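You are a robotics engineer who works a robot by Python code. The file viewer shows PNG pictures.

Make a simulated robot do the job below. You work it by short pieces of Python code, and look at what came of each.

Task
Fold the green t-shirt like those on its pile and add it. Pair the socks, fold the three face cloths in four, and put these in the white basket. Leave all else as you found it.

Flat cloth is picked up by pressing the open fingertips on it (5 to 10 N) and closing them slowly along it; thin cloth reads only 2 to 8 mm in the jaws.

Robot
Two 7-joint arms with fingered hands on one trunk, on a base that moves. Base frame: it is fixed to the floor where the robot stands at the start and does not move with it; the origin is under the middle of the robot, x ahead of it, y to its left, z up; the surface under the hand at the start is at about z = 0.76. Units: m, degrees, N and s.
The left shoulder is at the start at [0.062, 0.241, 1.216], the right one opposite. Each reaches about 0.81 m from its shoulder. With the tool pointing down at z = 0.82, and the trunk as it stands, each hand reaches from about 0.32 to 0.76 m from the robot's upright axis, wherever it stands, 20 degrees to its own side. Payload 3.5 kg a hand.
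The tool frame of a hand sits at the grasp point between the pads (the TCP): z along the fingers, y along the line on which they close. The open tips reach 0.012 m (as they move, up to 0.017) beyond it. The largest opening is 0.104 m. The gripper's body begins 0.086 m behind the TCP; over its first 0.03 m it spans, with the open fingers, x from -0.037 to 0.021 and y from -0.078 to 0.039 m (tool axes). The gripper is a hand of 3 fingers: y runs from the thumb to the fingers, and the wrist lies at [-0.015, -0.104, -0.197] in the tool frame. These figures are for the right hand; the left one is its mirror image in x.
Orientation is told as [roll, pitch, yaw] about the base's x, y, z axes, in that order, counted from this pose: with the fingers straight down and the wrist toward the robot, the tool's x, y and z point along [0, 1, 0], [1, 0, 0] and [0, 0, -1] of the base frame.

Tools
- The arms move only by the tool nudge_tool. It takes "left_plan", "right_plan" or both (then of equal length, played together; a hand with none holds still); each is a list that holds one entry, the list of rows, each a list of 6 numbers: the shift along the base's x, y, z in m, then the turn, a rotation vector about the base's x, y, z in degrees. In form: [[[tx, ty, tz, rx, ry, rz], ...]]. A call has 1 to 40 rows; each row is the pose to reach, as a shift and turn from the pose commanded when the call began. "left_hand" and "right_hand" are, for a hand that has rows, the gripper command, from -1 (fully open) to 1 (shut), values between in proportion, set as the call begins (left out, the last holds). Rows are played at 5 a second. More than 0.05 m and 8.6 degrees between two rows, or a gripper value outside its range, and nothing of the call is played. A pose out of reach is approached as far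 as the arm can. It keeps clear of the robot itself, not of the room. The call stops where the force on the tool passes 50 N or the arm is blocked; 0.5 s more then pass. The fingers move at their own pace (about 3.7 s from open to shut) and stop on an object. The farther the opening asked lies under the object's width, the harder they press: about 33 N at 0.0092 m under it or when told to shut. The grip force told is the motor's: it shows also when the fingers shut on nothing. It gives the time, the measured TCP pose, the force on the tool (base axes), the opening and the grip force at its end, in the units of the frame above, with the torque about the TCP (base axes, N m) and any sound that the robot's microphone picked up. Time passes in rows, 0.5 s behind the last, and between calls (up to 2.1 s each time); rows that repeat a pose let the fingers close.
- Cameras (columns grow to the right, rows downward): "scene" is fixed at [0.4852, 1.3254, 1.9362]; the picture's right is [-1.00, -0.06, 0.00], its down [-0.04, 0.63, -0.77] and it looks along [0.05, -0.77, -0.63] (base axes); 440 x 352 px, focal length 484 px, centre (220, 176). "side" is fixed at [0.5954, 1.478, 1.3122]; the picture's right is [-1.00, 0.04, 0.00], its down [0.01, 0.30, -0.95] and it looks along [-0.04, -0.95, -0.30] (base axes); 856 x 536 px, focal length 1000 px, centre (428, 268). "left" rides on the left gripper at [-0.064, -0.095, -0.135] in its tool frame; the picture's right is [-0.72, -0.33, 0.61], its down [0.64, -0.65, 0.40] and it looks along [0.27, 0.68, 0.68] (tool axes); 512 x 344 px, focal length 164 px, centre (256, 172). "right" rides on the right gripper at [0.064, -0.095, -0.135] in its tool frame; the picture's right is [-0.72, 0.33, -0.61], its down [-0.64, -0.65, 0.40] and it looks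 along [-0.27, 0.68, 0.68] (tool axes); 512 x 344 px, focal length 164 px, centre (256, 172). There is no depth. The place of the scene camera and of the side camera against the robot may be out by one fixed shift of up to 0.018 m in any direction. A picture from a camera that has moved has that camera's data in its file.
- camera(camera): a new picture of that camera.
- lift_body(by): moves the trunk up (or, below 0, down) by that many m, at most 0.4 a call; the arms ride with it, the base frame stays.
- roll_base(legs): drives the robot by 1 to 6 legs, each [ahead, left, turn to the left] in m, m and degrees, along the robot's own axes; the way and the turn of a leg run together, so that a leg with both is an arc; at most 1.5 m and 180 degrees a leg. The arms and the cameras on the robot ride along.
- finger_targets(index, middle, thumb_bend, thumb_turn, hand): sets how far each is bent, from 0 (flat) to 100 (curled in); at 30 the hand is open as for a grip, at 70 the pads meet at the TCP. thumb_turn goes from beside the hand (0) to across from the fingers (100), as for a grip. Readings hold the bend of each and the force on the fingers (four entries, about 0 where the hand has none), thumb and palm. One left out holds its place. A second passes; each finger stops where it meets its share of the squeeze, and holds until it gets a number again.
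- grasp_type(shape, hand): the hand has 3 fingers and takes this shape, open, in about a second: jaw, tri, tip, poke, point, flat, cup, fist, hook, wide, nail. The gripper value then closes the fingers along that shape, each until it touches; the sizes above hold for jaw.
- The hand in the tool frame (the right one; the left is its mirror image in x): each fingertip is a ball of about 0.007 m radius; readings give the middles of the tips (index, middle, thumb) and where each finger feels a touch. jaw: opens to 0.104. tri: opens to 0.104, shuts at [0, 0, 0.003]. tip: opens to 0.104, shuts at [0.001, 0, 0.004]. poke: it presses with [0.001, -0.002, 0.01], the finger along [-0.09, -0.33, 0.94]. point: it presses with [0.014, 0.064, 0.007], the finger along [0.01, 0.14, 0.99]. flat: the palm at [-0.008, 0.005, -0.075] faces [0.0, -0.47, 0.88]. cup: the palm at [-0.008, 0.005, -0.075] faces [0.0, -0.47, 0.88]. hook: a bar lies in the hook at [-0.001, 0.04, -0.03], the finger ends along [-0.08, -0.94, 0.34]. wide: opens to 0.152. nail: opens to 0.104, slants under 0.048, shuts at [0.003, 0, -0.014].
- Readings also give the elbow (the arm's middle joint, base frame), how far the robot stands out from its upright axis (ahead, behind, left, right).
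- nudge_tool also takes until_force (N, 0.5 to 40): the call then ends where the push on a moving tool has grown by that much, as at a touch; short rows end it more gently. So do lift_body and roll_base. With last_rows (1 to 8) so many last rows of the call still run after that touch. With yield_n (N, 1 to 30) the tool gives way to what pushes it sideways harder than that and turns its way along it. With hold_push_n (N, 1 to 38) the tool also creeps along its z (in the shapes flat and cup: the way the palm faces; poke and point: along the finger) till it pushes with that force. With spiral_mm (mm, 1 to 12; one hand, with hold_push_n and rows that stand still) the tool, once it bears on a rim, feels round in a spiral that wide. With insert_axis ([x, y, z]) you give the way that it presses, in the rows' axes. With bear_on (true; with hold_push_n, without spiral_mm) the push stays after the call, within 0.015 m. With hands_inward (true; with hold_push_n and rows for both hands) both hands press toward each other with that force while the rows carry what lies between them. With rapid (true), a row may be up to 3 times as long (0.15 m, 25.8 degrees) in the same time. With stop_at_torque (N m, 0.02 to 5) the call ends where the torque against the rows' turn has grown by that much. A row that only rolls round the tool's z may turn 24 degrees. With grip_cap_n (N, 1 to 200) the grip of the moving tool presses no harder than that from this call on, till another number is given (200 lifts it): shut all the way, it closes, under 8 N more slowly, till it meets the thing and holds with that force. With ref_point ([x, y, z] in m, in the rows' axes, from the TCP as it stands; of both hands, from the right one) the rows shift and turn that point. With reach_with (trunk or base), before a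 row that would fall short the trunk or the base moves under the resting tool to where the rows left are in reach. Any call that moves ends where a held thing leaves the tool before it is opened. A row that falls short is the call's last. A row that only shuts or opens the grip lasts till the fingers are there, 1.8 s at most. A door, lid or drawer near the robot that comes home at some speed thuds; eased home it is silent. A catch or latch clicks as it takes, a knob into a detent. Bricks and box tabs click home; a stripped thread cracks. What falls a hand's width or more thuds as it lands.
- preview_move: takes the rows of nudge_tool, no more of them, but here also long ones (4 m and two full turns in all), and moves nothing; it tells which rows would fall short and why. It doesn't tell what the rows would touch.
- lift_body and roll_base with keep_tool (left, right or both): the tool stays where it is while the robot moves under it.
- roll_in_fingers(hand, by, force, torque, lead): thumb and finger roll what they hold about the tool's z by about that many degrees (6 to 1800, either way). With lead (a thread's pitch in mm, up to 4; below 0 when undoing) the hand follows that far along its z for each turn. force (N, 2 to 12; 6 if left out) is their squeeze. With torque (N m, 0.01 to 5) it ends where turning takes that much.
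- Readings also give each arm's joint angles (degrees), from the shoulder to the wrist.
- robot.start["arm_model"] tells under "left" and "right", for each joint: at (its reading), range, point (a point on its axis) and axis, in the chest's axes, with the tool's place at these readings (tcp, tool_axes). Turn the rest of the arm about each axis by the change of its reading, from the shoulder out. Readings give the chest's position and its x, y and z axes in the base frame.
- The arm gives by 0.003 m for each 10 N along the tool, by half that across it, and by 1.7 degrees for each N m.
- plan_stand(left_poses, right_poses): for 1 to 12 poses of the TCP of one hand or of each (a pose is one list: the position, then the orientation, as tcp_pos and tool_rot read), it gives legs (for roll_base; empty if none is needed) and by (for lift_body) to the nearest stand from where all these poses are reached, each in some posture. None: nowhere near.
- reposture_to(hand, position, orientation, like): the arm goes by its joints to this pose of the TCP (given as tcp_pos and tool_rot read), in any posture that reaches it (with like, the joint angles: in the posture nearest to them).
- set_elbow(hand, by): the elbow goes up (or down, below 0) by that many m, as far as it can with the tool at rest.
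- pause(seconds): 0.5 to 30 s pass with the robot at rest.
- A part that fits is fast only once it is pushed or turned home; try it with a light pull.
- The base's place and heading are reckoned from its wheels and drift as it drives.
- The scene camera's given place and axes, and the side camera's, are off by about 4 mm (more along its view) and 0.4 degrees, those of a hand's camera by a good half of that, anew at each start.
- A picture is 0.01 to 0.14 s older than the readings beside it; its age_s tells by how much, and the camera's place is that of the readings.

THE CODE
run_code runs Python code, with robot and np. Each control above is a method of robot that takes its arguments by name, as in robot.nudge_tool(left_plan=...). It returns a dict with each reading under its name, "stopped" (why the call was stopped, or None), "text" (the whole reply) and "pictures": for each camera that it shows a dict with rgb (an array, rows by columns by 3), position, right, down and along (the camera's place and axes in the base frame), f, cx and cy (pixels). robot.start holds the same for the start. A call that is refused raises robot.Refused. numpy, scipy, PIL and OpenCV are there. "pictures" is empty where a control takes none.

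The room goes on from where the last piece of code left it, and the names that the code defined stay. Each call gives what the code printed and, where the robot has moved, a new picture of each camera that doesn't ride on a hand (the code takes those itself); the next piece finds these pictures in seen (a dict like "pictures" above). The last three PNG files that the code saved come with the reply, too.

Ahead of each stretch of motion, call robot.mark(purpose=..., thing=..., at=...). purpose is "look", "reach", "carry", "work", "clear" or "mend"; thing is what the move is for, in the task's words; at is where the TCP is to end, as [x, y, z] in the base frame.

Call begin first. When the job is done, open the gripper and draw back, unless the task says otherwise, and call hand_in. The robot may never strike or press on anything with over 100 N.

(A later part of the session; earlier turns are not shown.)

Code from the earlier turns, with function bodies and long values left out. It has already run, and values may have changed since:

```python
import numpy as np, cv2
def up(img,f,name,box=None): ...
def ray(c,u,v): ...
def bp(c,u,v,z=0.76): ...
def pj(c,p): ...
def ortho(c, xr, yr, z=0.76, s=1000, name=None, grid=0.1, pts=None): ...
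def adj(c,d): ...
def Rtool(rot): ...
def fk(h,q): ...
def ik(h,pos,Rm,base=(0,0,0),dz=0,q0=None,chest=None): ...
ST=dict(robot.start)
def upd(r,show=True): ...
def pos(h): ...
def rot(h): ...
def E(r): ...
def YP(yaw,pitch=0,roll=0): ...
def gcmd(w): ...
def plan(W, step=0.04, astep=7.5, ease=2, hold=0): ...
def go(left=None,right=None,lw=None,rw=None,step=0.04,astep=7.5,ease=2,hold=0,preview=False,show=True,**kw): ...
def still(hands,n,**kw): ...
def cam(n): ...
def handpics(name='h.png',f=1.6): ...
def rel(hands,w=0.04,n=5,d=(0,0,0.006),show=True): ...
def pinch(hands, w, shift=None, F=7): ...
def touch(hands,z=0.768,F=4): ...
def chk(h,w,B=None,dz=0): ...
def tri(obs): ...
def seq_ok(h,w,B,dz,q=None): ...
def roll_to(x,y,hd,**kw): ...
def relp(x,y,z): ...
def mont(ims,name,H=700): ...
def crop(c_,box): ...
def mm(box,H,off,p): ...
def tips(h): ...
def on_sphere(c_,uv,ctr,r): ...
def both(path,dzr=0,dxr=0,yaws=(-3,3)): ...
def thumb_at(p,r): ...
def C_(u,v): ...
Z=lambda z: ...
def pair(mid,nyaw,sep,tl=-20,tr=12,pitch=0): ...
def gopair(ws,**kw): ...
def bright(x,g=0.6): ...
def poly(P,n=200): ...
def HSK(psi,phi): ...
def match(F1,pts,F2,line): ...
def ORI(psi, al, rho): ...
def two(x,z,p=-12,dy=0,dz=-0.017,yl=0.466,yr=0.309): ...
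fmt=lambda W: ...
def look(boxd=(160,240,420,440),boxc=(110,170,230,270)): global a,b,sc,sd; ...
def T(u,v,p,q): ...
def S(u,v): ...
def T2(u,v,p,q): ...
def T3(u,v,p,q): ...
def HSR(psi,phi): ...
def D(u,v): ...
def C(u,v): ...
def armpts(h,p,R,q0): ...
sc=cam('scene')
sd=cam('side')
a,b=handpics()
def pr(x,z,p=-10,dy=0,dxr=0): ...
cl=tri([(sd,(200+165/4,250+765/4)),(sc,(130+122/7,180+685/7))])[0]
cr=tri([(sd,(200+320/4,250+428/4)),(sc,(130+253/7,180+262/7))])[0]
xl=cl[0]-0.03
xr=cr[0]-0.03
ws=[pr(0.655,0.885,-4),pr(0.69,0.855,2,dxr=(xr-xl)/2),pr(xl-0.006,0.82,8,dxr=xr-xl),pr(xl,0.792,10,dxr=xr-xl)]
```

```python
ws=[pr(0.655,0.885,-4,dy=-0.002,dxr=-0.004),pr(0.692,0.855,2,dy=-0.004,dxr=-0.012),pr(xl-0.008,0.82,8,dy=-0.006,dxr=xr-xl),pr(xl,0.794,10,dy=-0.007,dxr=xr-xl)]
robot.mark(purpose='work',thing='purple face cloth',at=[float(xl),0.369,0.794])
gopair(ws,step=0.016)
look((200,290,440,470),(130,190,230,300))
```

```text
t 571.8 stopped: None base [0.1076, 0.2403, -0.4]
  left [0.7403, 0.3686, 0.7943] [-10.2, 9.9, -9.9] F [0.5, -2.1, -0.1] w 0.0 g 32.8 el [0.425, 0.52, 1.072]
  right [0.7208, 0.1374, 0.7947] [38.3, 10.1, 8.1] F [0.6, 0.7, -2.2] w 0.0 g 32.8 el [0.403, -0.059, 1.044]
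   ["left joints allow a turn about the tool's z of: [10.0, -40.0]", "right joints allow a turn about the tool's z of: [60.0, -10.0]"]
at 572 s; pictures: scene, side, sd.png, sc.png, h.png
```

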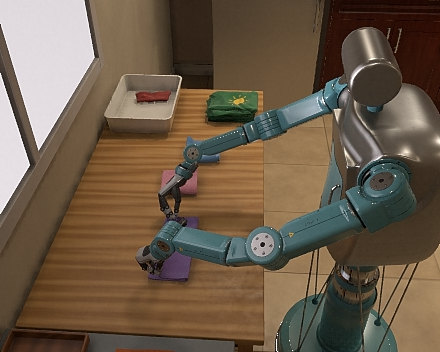

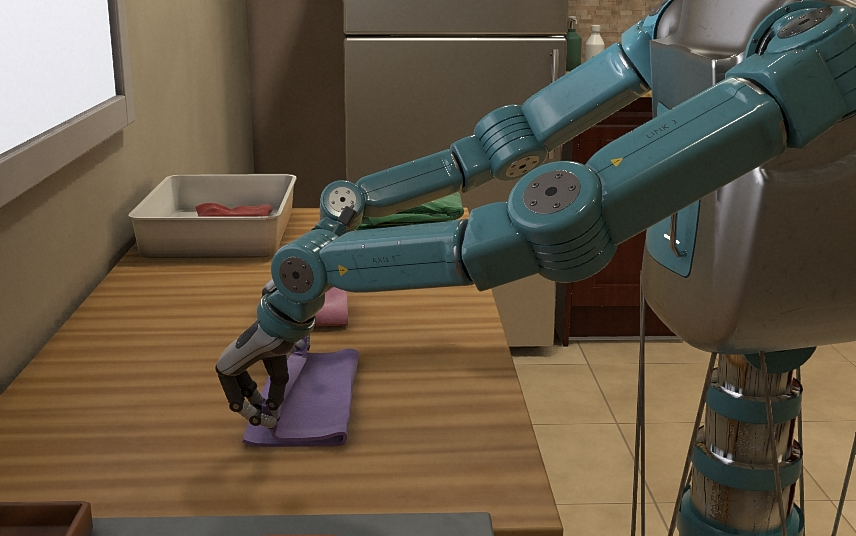

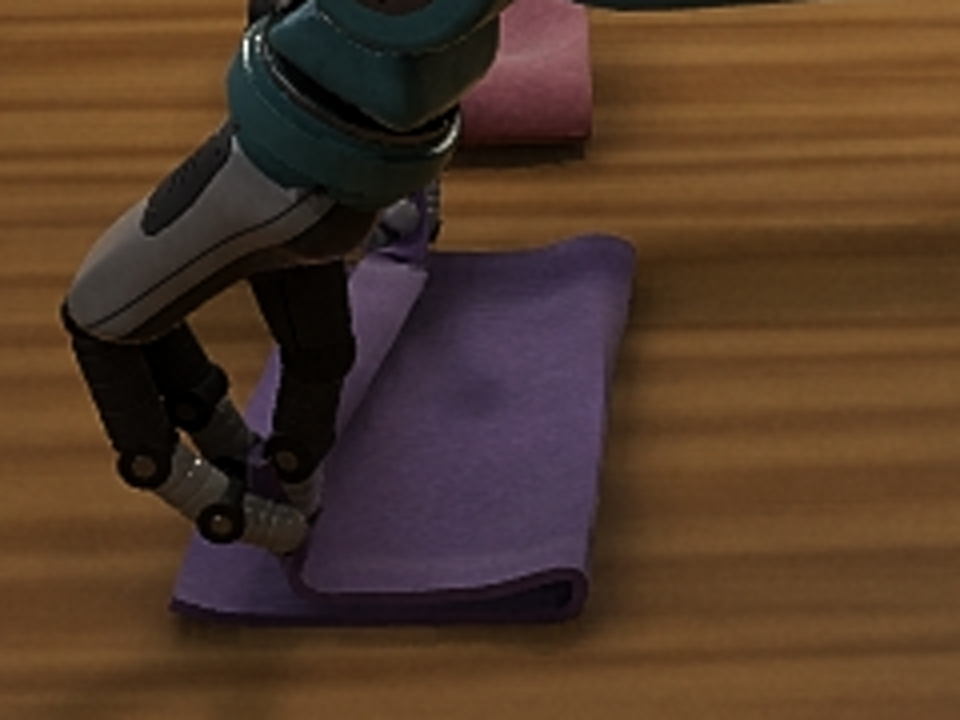

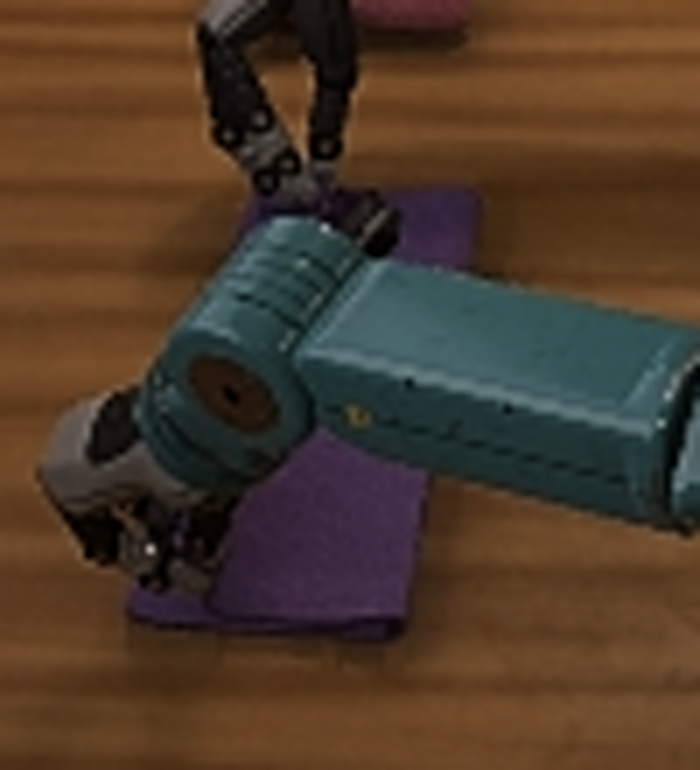

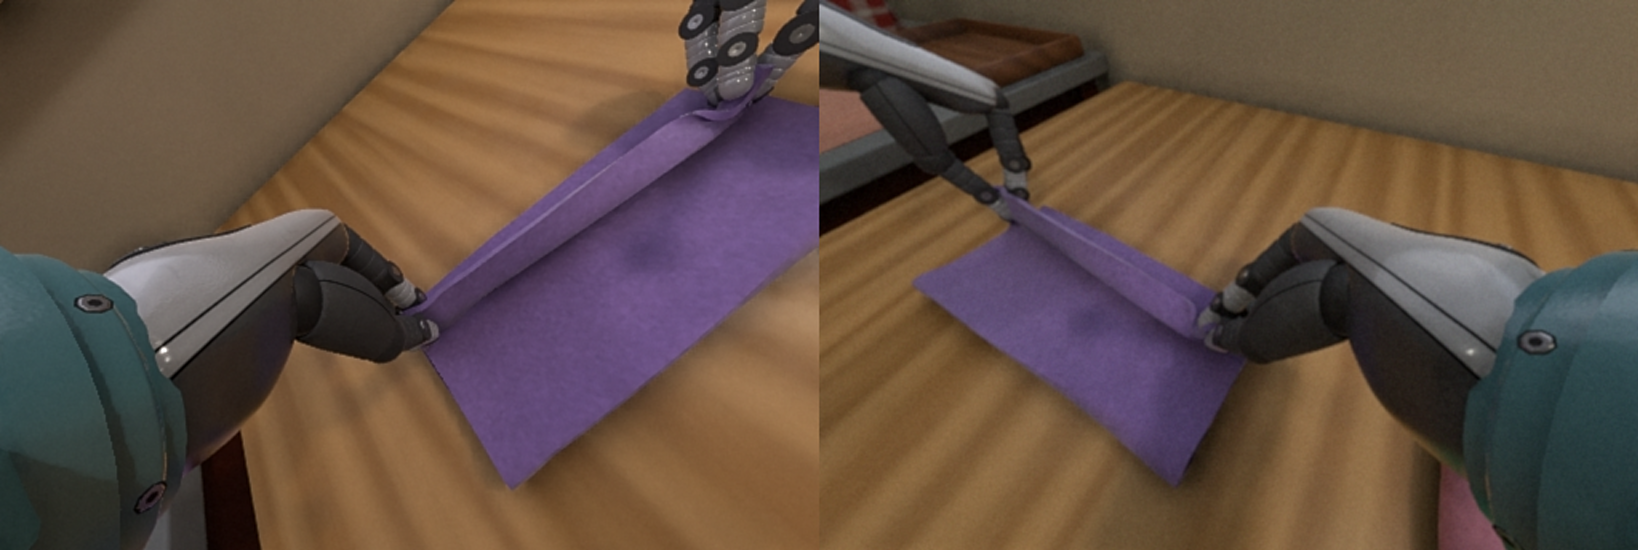

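```python
robot.mark(purpose='clear',thing='purple face cloth',at=[0.70,0.40,0.88])
pl_,pr_=pos('left'),pos('right')
go(left=[(pl_+[0.012,0,0.002],YP(-10,2,-8)),(pl_+[0.034,0,0.004],YP(-10,-6,-5))],right=[(pr_+[0.012,0,0.004],YP(8,2,34)),(pr_+[0.034,0,0.006],YP(8,-6,28))],lw=0.03,rw=0.03,step=0.005,astep=3,ease=0)
go(left=[(pl_+[0.035,0.005,0.04],YP(-22,-6,0)),((0.70,0.385,0.88),YP(-70,-4))],right=[(pr_+[0.035,-0.01,0.05],YP(8,-8,20)),((0.66,0.03,0.96),YP(20,-10,0))],lw=0.05,step=0.03)
look((200,290,440,470),(130,190,230,300))
```

```text
t 574.4 stopped: None base [0.1076, 0.2403, -0.4]
  left [0.7743, 0.3689, 0.7977] [-5.2, -5.8, -10.2] F [0.4, -0.3, 0.2] w 0.0311 g 0.0 el [0.413, 0.534, 1.055]
  right [0.7557, 0.1363, 0.8006] [27.8, -6.1, 8.0] F [-1.1, -1.2, -0.9] w 0.0318 g 0.1 el [0.396, -0.07, 1.039]
   ["left joints allow a turn about the tool's z of: [10.0, -50.0]", "right joints allow a turn about the tool's z of: [0.0, 0.0]"]
t 576.8 stopped: None base [0.1076, 0.2404, -0.4]
  left [0.7009, 0.3855, 0.8802] [0.3, -3.9, -69.8] F [1.0, 0.0, 0.0] w 0.049 g 0.0 el [0.412, 0.599, 1.091]
  right [0.6592, 0.03, 0.9593] [-0.1, -9.9, 19.6] F [-0.4, -0.5, 0.2] w 0.0318 g 0.0 el [0.336, -0.224, 1.11]
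   ["left joints allow a turn about the tool's z of: [20.0, -160.0]", "right joints allow a turn about the tool's z of: [150.0, -180.0]"]
at 577 s; pictures: scene, side, sd.png, sc.png, h.png
```

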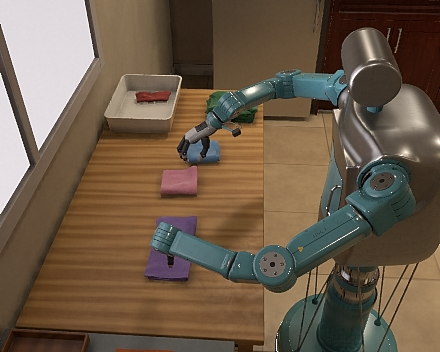

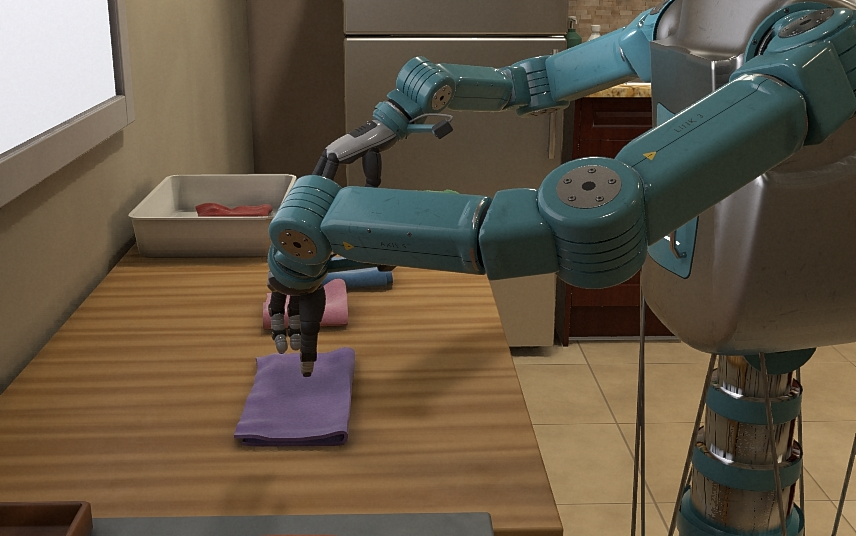

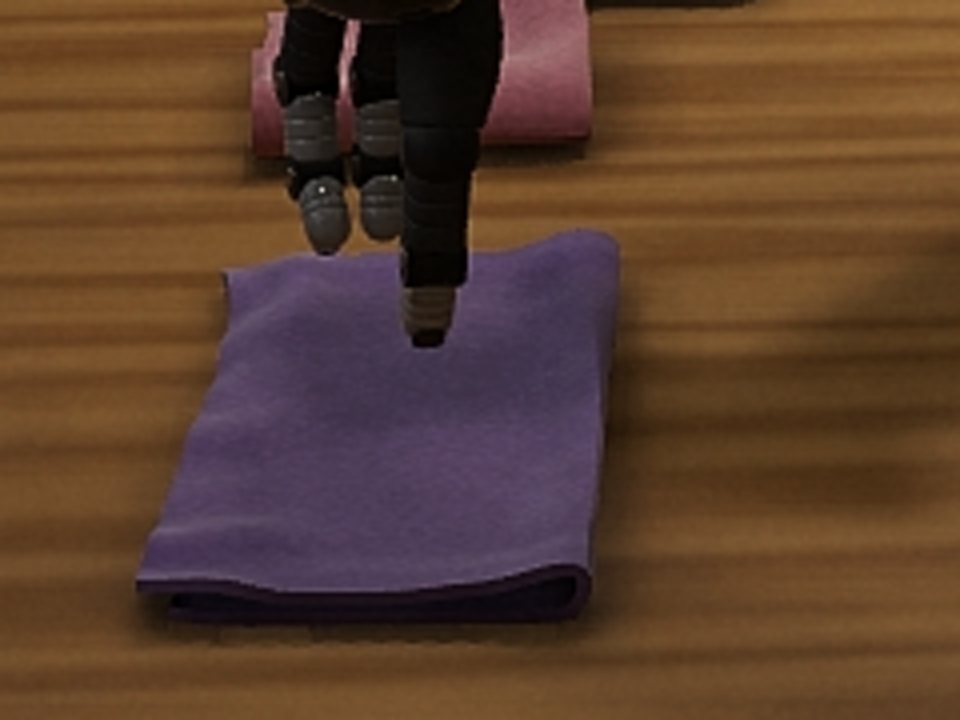

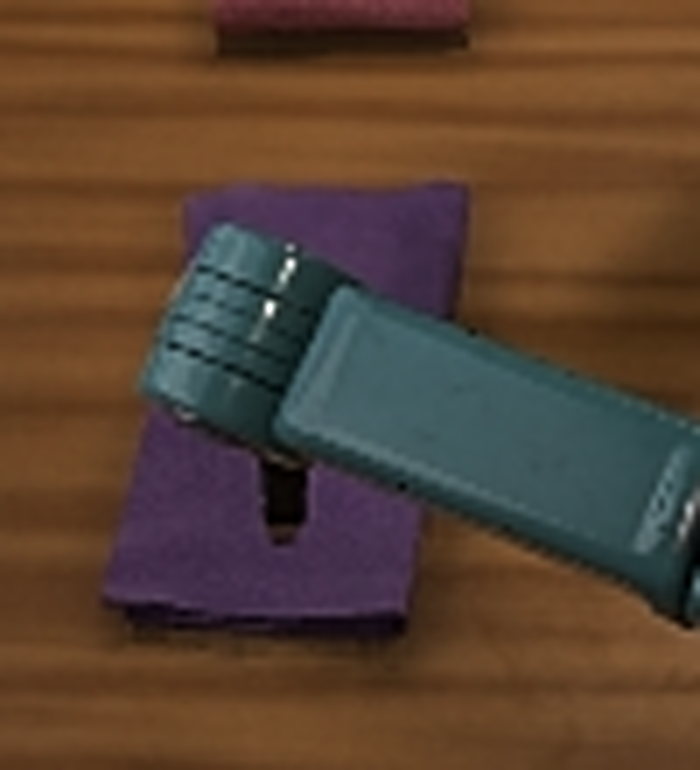

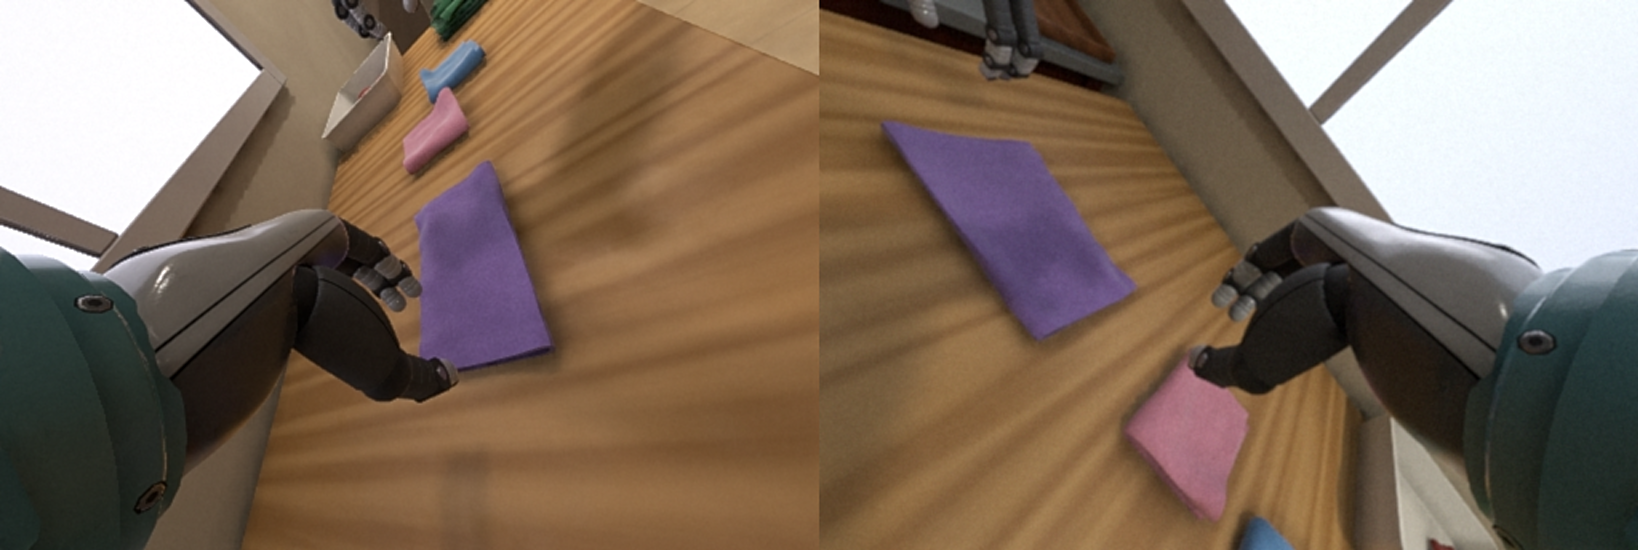

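```python
print('UR',tri([(sd,(200+222/4,290+272/4)),(sc,(130+185/7,190+198/7)),(b,(1137/1.6-512,287/1.6))]))
print('UL',tri([(sd,(200+136/4,290+582/4)),(sc,(130+103/7,190+598/7)),(b,(1030/1.6-512,143/1.6))]))
print('LL',tri([(sd,(200+172/4,290+608/4)),(sc,(130+127/7,190+617/7))]))
print('FL',tri([(sd,(200+590/4,290+590/4)),(sc,(130+408/7,190+620/7)),(a,(553/1.6,349/1.6))]))
print('FR',tri([(sd,(200+618/4,290+245/4)),(sc,(130+468/7,190+188/7)),(b,(1037/1.6-512,338/1.6))]))
ortho(b,(0.6,0.82),(0.08,0.42),z=0.772,s=2600,name='o1.png',grid=0.02); ortho(a,(0.6,0.82),(0.08,0.42),z=0.772,s=2600,name='o2.png',grid=0.02)
up(bright(b['rgb'],1.8),10,'h.png',(120,140,220,220))
```

```text
UR (array([0.7848, 0.1237, 0.7669]), [np.float64(1.2), np.float64(0.4), np.float64(0.5)])
UL (array([0.7792, 0.3816, 0.7747]), [np.float64(0.7), np.float64(0.2), np.float64(0.2)])
LL (array([0.7682, 0.3877, 0.7696]), [np.float64(0.4), np.float64(0.2)])
FL (array([0.6454, 0.3849, 0.7719]), [np.float64(0.5), np.float64(0.2), np.float64(0.7)])
FR (array([0.6428, 0.1196, 0.7748]), [np.float64(0.4), np.float64(0.4), np.float64(1.6)])
at 577 s; pictures: o1.png, o2.png, h.png
```

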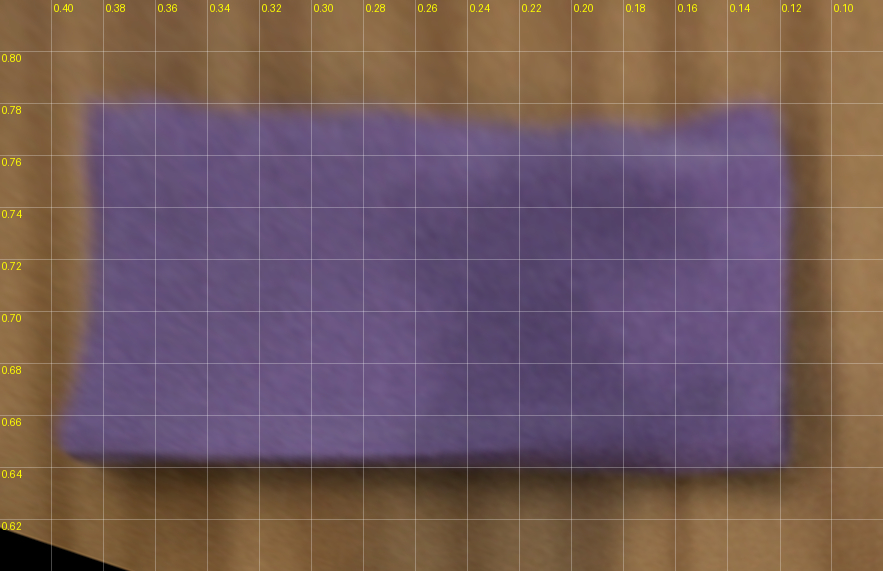

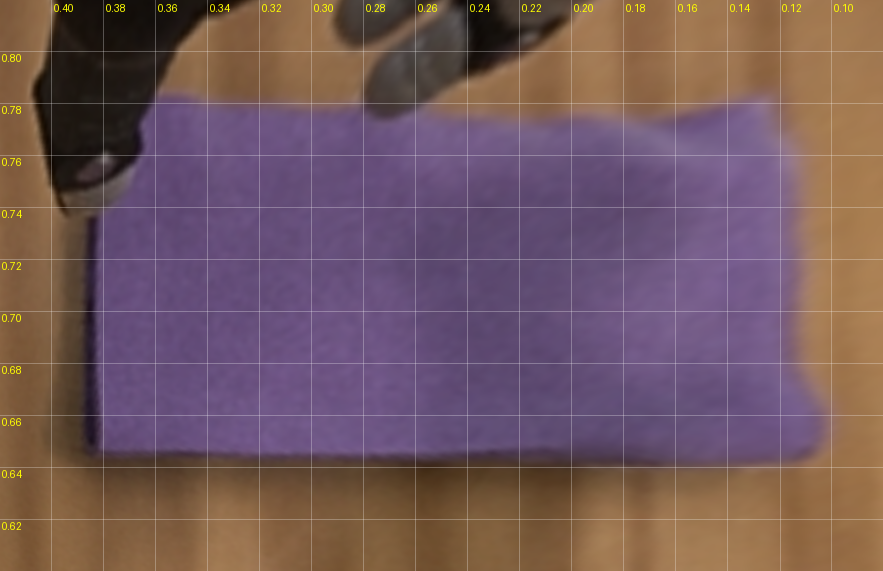

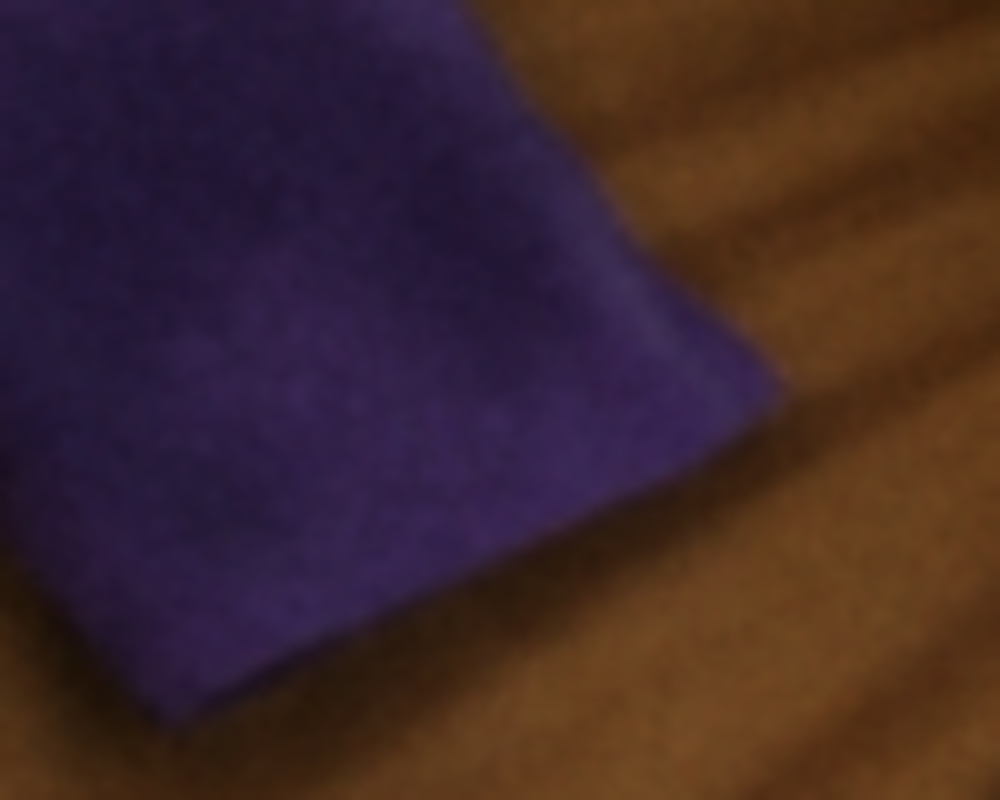

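```python
robot.mark(purpose='work',thing='purple face cloth',at=[0.68,0.15,0.777])
go(left=[((0.708,0.36,0.85),YP(-84,0)),((0.708,0.343,0.805),YP(-88,0))],right=[((0.70,0.135,0.84),YP(8,-3)),((0.708,0.15,0.792),YP(4,0))],step=0.03)
go(right=[((0.708,0.15,0.7772),None),((0.700,0.15,0.7772),None),((0.682,0.151,0.7772),None)],step=0.005,ease=0)
go(right=[((0.68,0.145,0.81),None),((0.67,0.07,0.90),YP(25,-10))],step=0.03)
look((200,290,440,470),(130,190,230,300))
ortho(b,(0.6,0.82),(0.08,0.42),z=0.772,s=2600,name='o1.png',grid=0.02)
```

```text
t 579.0 stopped: None base [0.1076, 0.2404, -0.4]
  left [0.7067, 0.3527, 0.8348] [-0.1, 0.1, -85.9] F [1.2, -0.2, 0.1] w 0.049 g 0.1 el [0.45, 0.464, 1.124]
  right [0.707, 0.1479, 0.8026] [-0.1, -0.7, 5.2] F [-0.1, -0.4, -0.2] w 0.0318 g 0.1 el [0.398, -0.064, 1.04]
   ['left hand out of reach, approached as far as the arm can: row 8 (row 8: the arm is stretched; short by 0.019 m and 1.0 degrees)', "left joints allow a turn about the tool's z of: [0.0, 0.0]", "right joints allow a turn about the tool's z of: [70.0, -70.0]"]
t 581.7 stopped: None base [0.1076, 0.2403, -0.4]
  left [0.7065, 0.3529, 0.8348] [-0.1, 0.1, -85.9] F [0.8, -0.3, 0.0] w 0.049 g 0.1 el [0.45, 0.463, 1.125]
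  right [0.6825, 0.1506, 0.7776] [0.0, -0.8, 5.1] F [1.1, -0.2, 2.4] w 0.0297 g 0.0 el [0.383, -0.069, 1.023]
   ["right joints allow a turn about the tool's z of: [70.0, -80.0]"]
t 584.2 stopped: None base [0.1076, 0.2403, -0.4]
  left [0.7065, 0.3531, 0.8345] [-0.1, 0.1, -85.9] F [0.3, -0.5, 0.2] w 0.049 g 0.1 el [0.45, 0.465, 1.124]
  right [0.6697, 0.0712, 0.8991] [0.0, -9.8, 24.8] F [-1.0, -0.8, 0.3] w 0.0301 g 0.1 el [0.351, -0.194, 1.083]
   ["right joints allow a turn about the tool's z of: [100.0, -120.0]"]
at 584 s; pictures: scene, side, sc.png, h.png, o1.png
```

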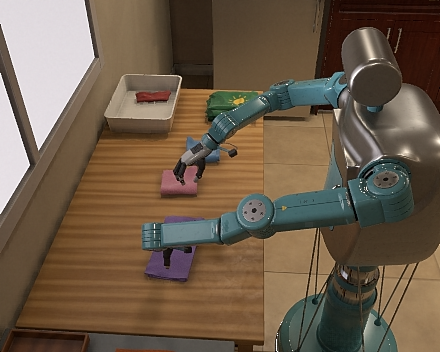

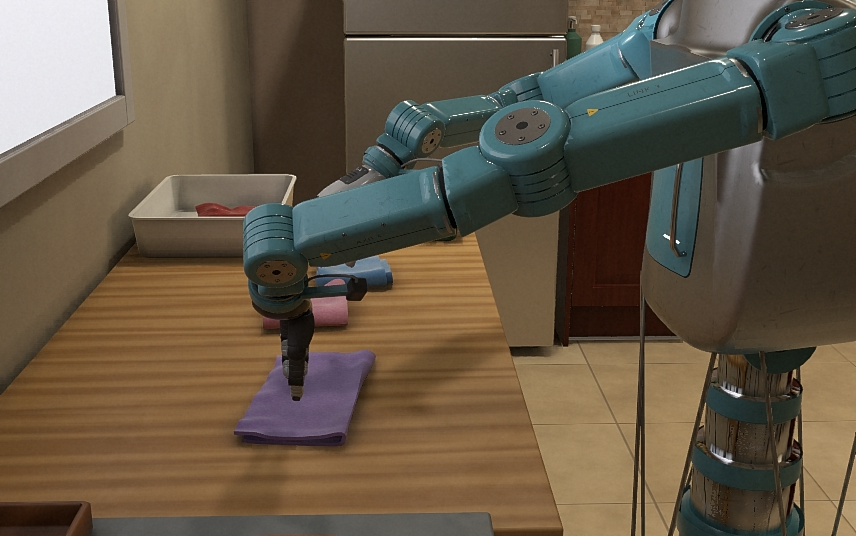

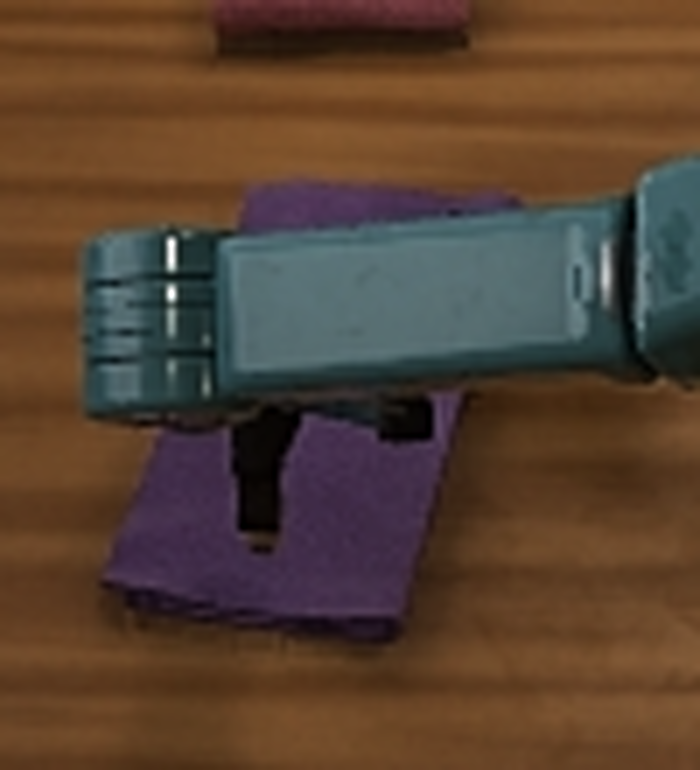

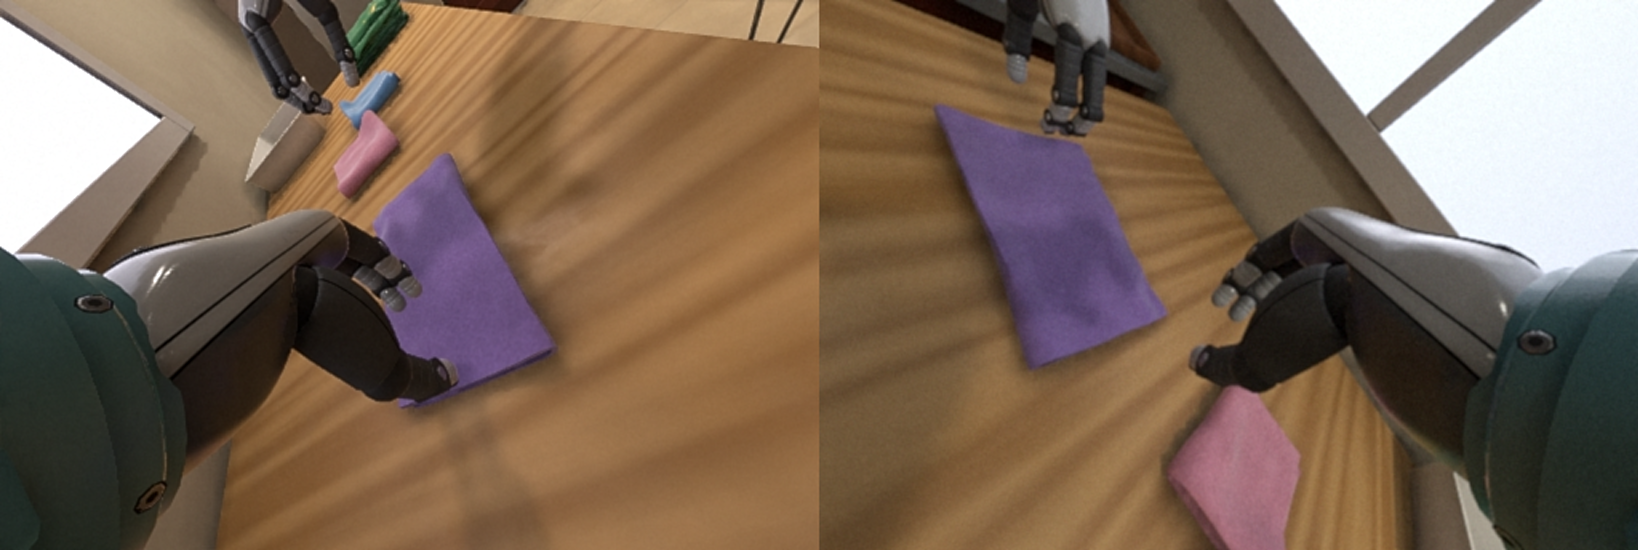

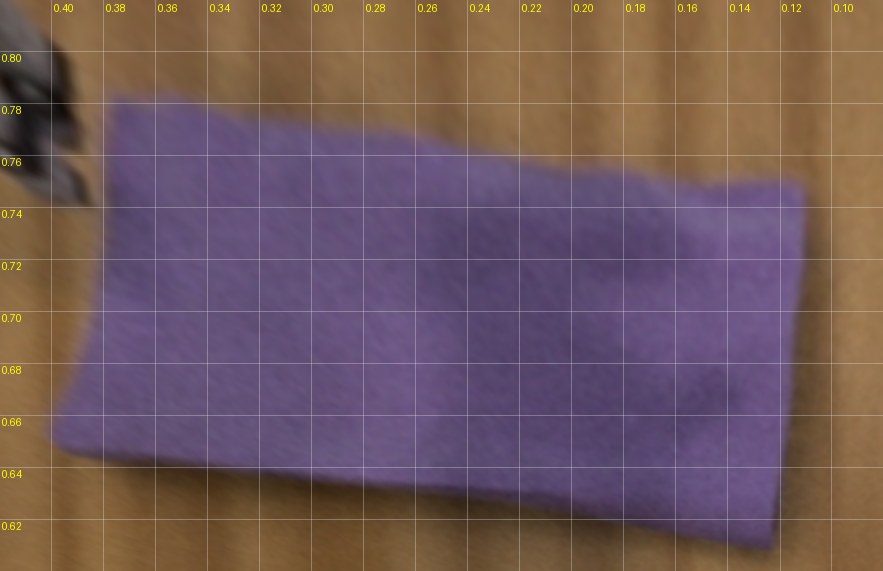

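```python
robot.mark(purpose='reach',thing='purple face cloth',at=[0.704,0.343,0.778])
roll_to(0.19,0.16,0,keep_tool='left')
a=cam('left'); b=cam('right')
ortho(a,(0.58,0.82),(0.08,0.42),z=0.772,s=2600,name='o1.png',grid=0.02); ortho(b,(0.58,0.82),(0.08,0.42),z=0.772,s=2600,name='o2.png',grid=0.02)
```

```text
t 585.3 stopped: None base [0.1044, 0.2372, -0.2]
  left [0.708, 0.3533, 0.8343] [-0.1, 0.1, -85.9] F [0.9, -1.2, 0.3] w 0.049 g 0.1 el [0.456, 0.446, 1.134]
  right [0.6729, 0.0685, 0.8991] [0.0, -9.8, 24.7] F [-0.7, -0.7, 0.2] w 0.0301 g 0.0 el [0.355, -0.197, 1.083]
   ['cut short: leg 1']
at 585 s; pictures: scene, side, o1.png, o2.png
```

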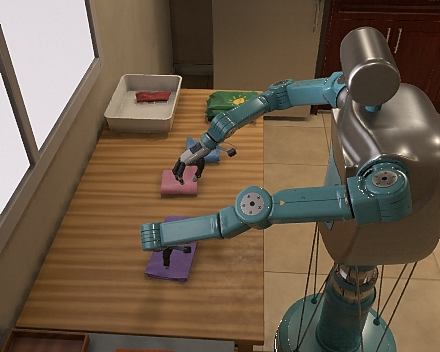

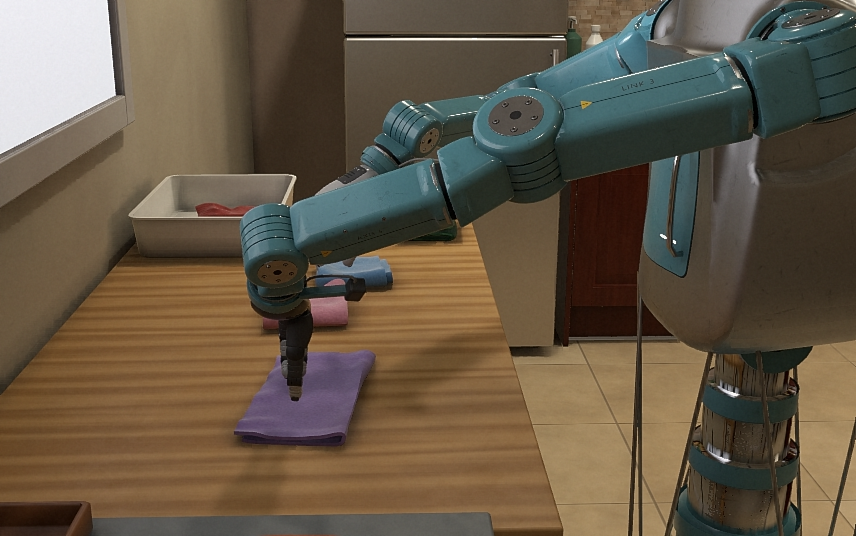

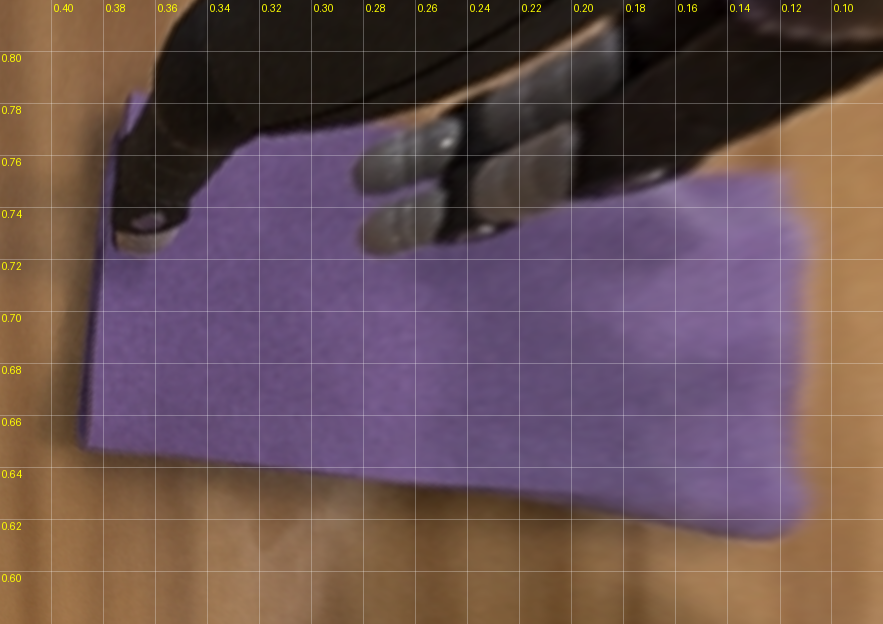

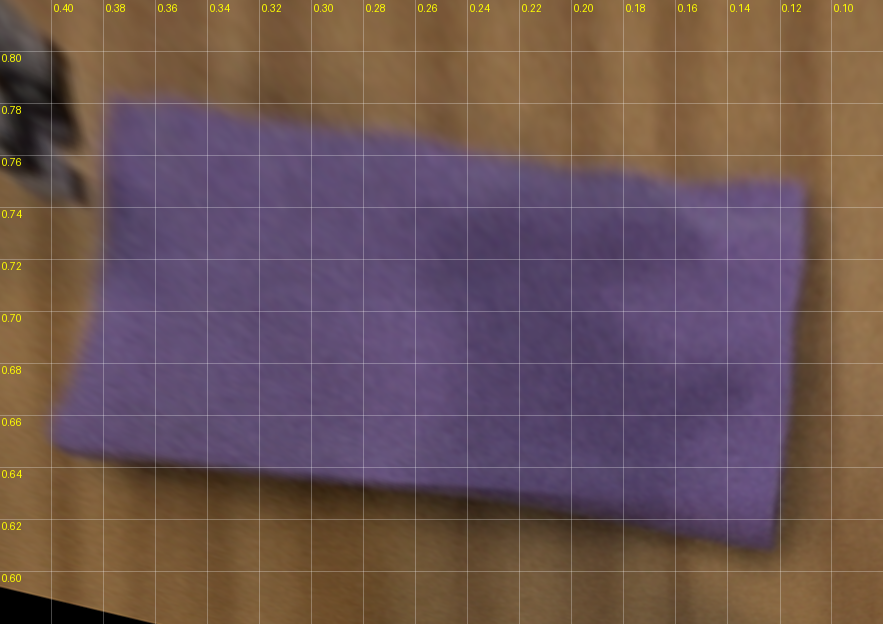

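```python
roll_to(0.185,0.19,0)
u=np.array([-0.122,-0.9925,0])   # fold direction
E0=np.array([0.713,0.381,0]); P0=E0+u*(0.009+0.033)
w=[(P0+[0.01,-0.005,0.825],YP(-95,0)),(P0+[0,0,0.79],YP(-97,0))]
Fe=np.array([0.681,0.1165,0]); Pf=Fe-u*0.076
chk('left',w+[(P0+[0,0,0.775],YP(-97,0)),(Pf+[0,0,0.804],YP(-97,25))])
go(left=w,step=0.025); touch(['left'])
print(tips('left').round(4))
a=cam('left'); up(bright(a['rgb'],1.3),5,'h.png',(180,110,400,300))
```

```text
t 586.8 stopped: None base [0.1822, 0.1924, 0.1]
  left [0.7878, 0.3084, 0.8337] [-0.1, 0.1, -85.7] F [1.4, -0.1, 0.0] w 0.049 g 0.1 el [0.535, 0.401, 1.133]
  right [0.7538, 0.0233, 0.8984] [0.0, -9.7, 24.9] F [-0.7, -1.0, 0.4] w 0.0301 g 0.1 el [0.436, -0.243, 1.083]
left [0.718 0.334 0.825] [  0.   0. -95.] [  76.    1.  -84.    2.  122.  -83. -105.] 31.4 [0.53 0.41 1.11]
left [0.708 0.339 0.79 ] [  0.   0. -97.] [  72.    2.  -97.    2.  136.  -80. -110.] 26.2 [0.52 0.42 1.09]
left [0.708 0.339 0.775] [  0.   0. -97.] [  71.    2. -105.    2.  143.  -78. -111.] 22.0 [0.51 0.42 1.08]
left [0.69  0.192 0.804] [ -0.  25. -97.] [  91.   -7. -129.   50.  124.  -49.  -52.] 0.0 [0.54 0.37 1.17]
t 587.4 stopped: None base [0.1825, 0.1922, 0.1]
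  left [0.7869, 0.3095, 0.8334] [-0.2, 0.1, -85.7] F [0.6, -0.2, 0.2] w 0.049 g 0.0 el [0.535, 0.401, 1.133]
  right [0.7537, 0.0236, 0.8989] [0.0, -9.7, 25.0] F [-1.3, -0.9, 0.9] w 0.0301 g 0.0 el [0.436, -0.243, 1.083]
   ['left hand out of reach, approached as far as the arm can: row 1 (row 1: joint 4 at its end (1 is at the shoulder); short by 0.007 m and 1.0 degrees)', "left joints allow a turn about the tool's z of: [0.0, 0.0]"]
t 588.6 stopped: None base [0.1826, 0.1922, 0.1]
  left [0.7851, 0.3093, 0.8241] [-0.2, 0.2, -86.2] F [0.8, 0.3, 0.3] w 0.049 g 0.1 el [0.529, 0.434, 1.11]
  right [0.7538, 0.0238, 0.8986] [0.0, -9.7, 25.0] F [-1.1, -0.8, 0.0] w 0.0301 g 0.0 el [0.437, -0.243, 1.083]
   ['left hand out of reach, approached as far as the arm can: row 3 (row 3: the arm is stretched; short by 0.005 m and 0.0 degrees)', "left joints allow a turn about the tool's z of: [0.0, 0.0]"]
[[0.7805 0.2774 0.8199]
 [0.7982 0.2784 0.8203]
 [0.7835 0.3423 0.821 ]]
at 589 s; pictures: scene, side, h.png
```

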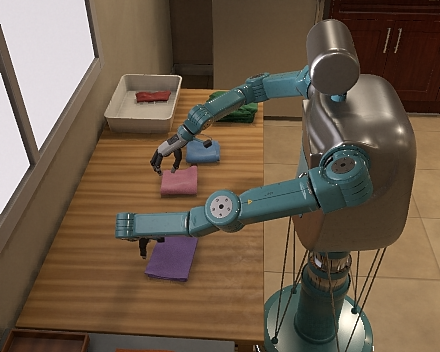

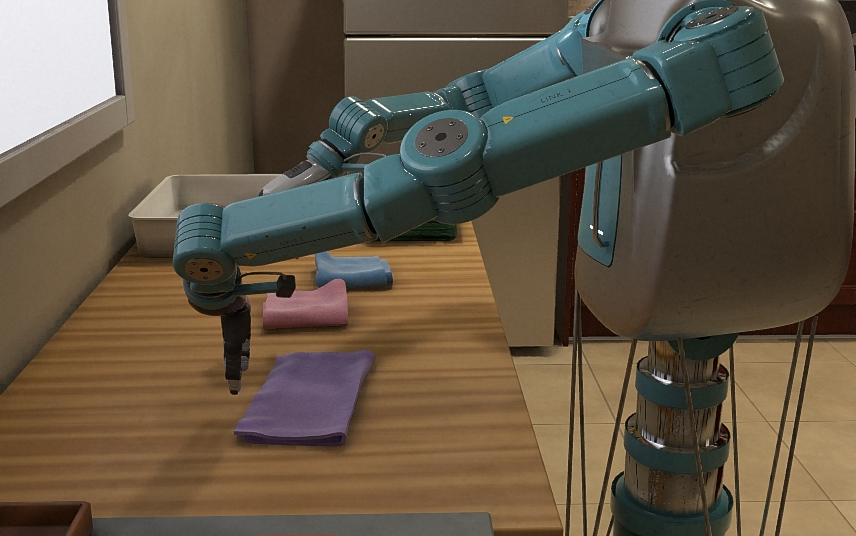

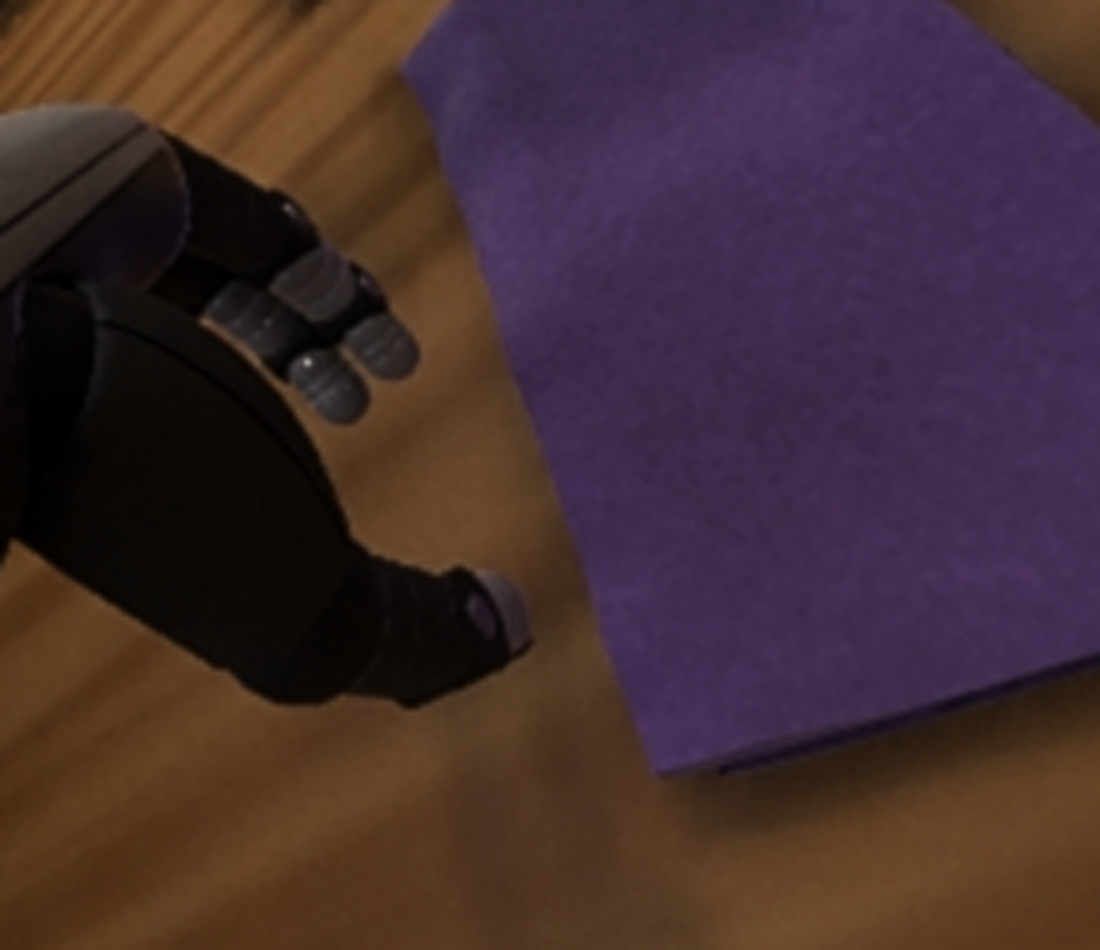

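```python
print(ST['left_joint angles'])
w=[(P0+[0.01,-0.005,0.825],YP(-95,0)),(P0+[0,0,0.79],YP(-97,0))]
go(left=w,step=0.015,preview=True)
```

```text
[73.2, 5.0, -60.7, 16.5, 96.2, -70.0, -88.5]
9 rows every row is in reach
left fingertips at the last pose, as now bent (base frame): [[0.698, 0.308, 0.786], [0.715, 0.306, 0.786], [0.711, 0.372, 0.787]]
at 589 s; pictures: scene, side
```

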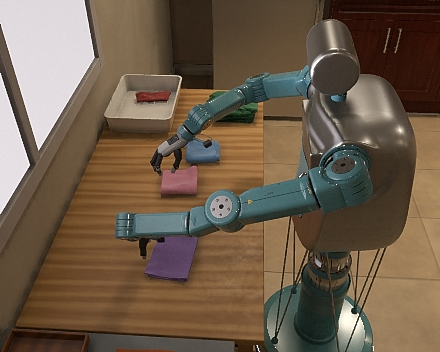

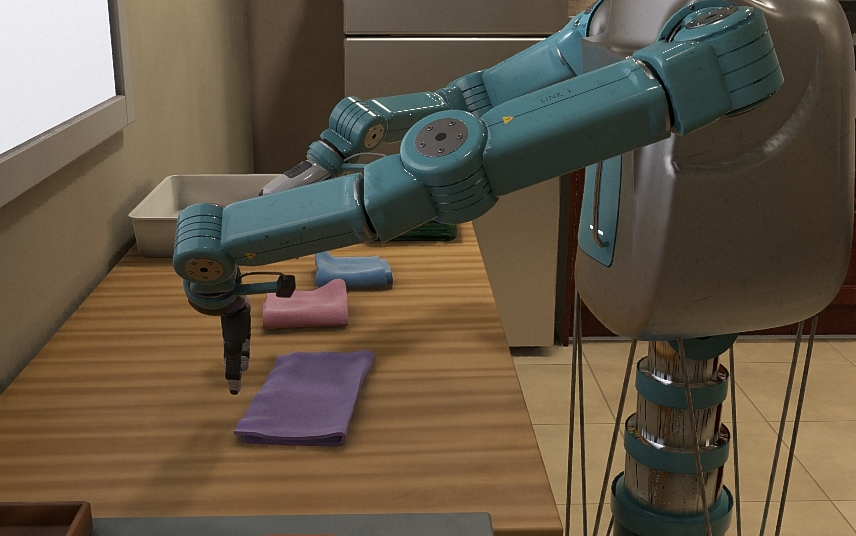

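```python
r=go(left=w,step=0.015)
if np.linalg.norm(pos('left')-w[-1][0])<0.004: touch(['left'])
print(tips('left').round(4))
a=cam('left'); up(bright(a['rgb'],1.3),5,'h.png',(180,110,400,300))
```

```text
t 590.8 stopped: None base [0.1826, 0.1922, 0.1]
  left [0.7079, 0.3387, 0.7905] [-0.1, -0.2, -96.6] F [1.0, -0.5, 0.8] w 0.049 g 0.0 el [0.48, 0.534, 1.055]
  right [0.7538, 0.0236, 0.8989] [0.0, -9.7, 25.0] F [-1.1, -1.0, 0.2] w 0.0301 g 0.1 el [0.437, -0.243, 1.083]
   ["left joints allow a turn about the tool's z of: [20.0, -210.0]"]
t 592.3 stopped: stopped in row 5 (left hand): the force on the tool changed by as much as was asked; the commanded pose now lies on the row's line, as far along as the tool got base [0.1826, 0.1922, 0.1]
  left [0.7081, 0.3389, 0.7778] [0.0, -0.2, -96.5] F [1.0, 0.3, 2.6] w 0.0493 g 0.1 el [0.48, 0.527, 1.051]
  right [0.7534, 0.0235, 0.899] [0.0, -9.7, 25.0] F [-0.7, -0.6, 0.4] w 0.0301 g 0.1 el [0.437, -0.243, 1.083]
   ["left joints allow a turn about the tool's z of: [20.0, -210.0]", "stopped in row 5 (left hand): the force on the tool changed by as much as was asked; the commanded pose now lies on the row's line, as far along as the tool got"]
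[[0.6979 0.3083 0.7738]
 [0.7154 0.3061 0.7742]
 [0.7124 0.3716 0.7745]]
at 592 s; pictures: scene, side, h.png
```

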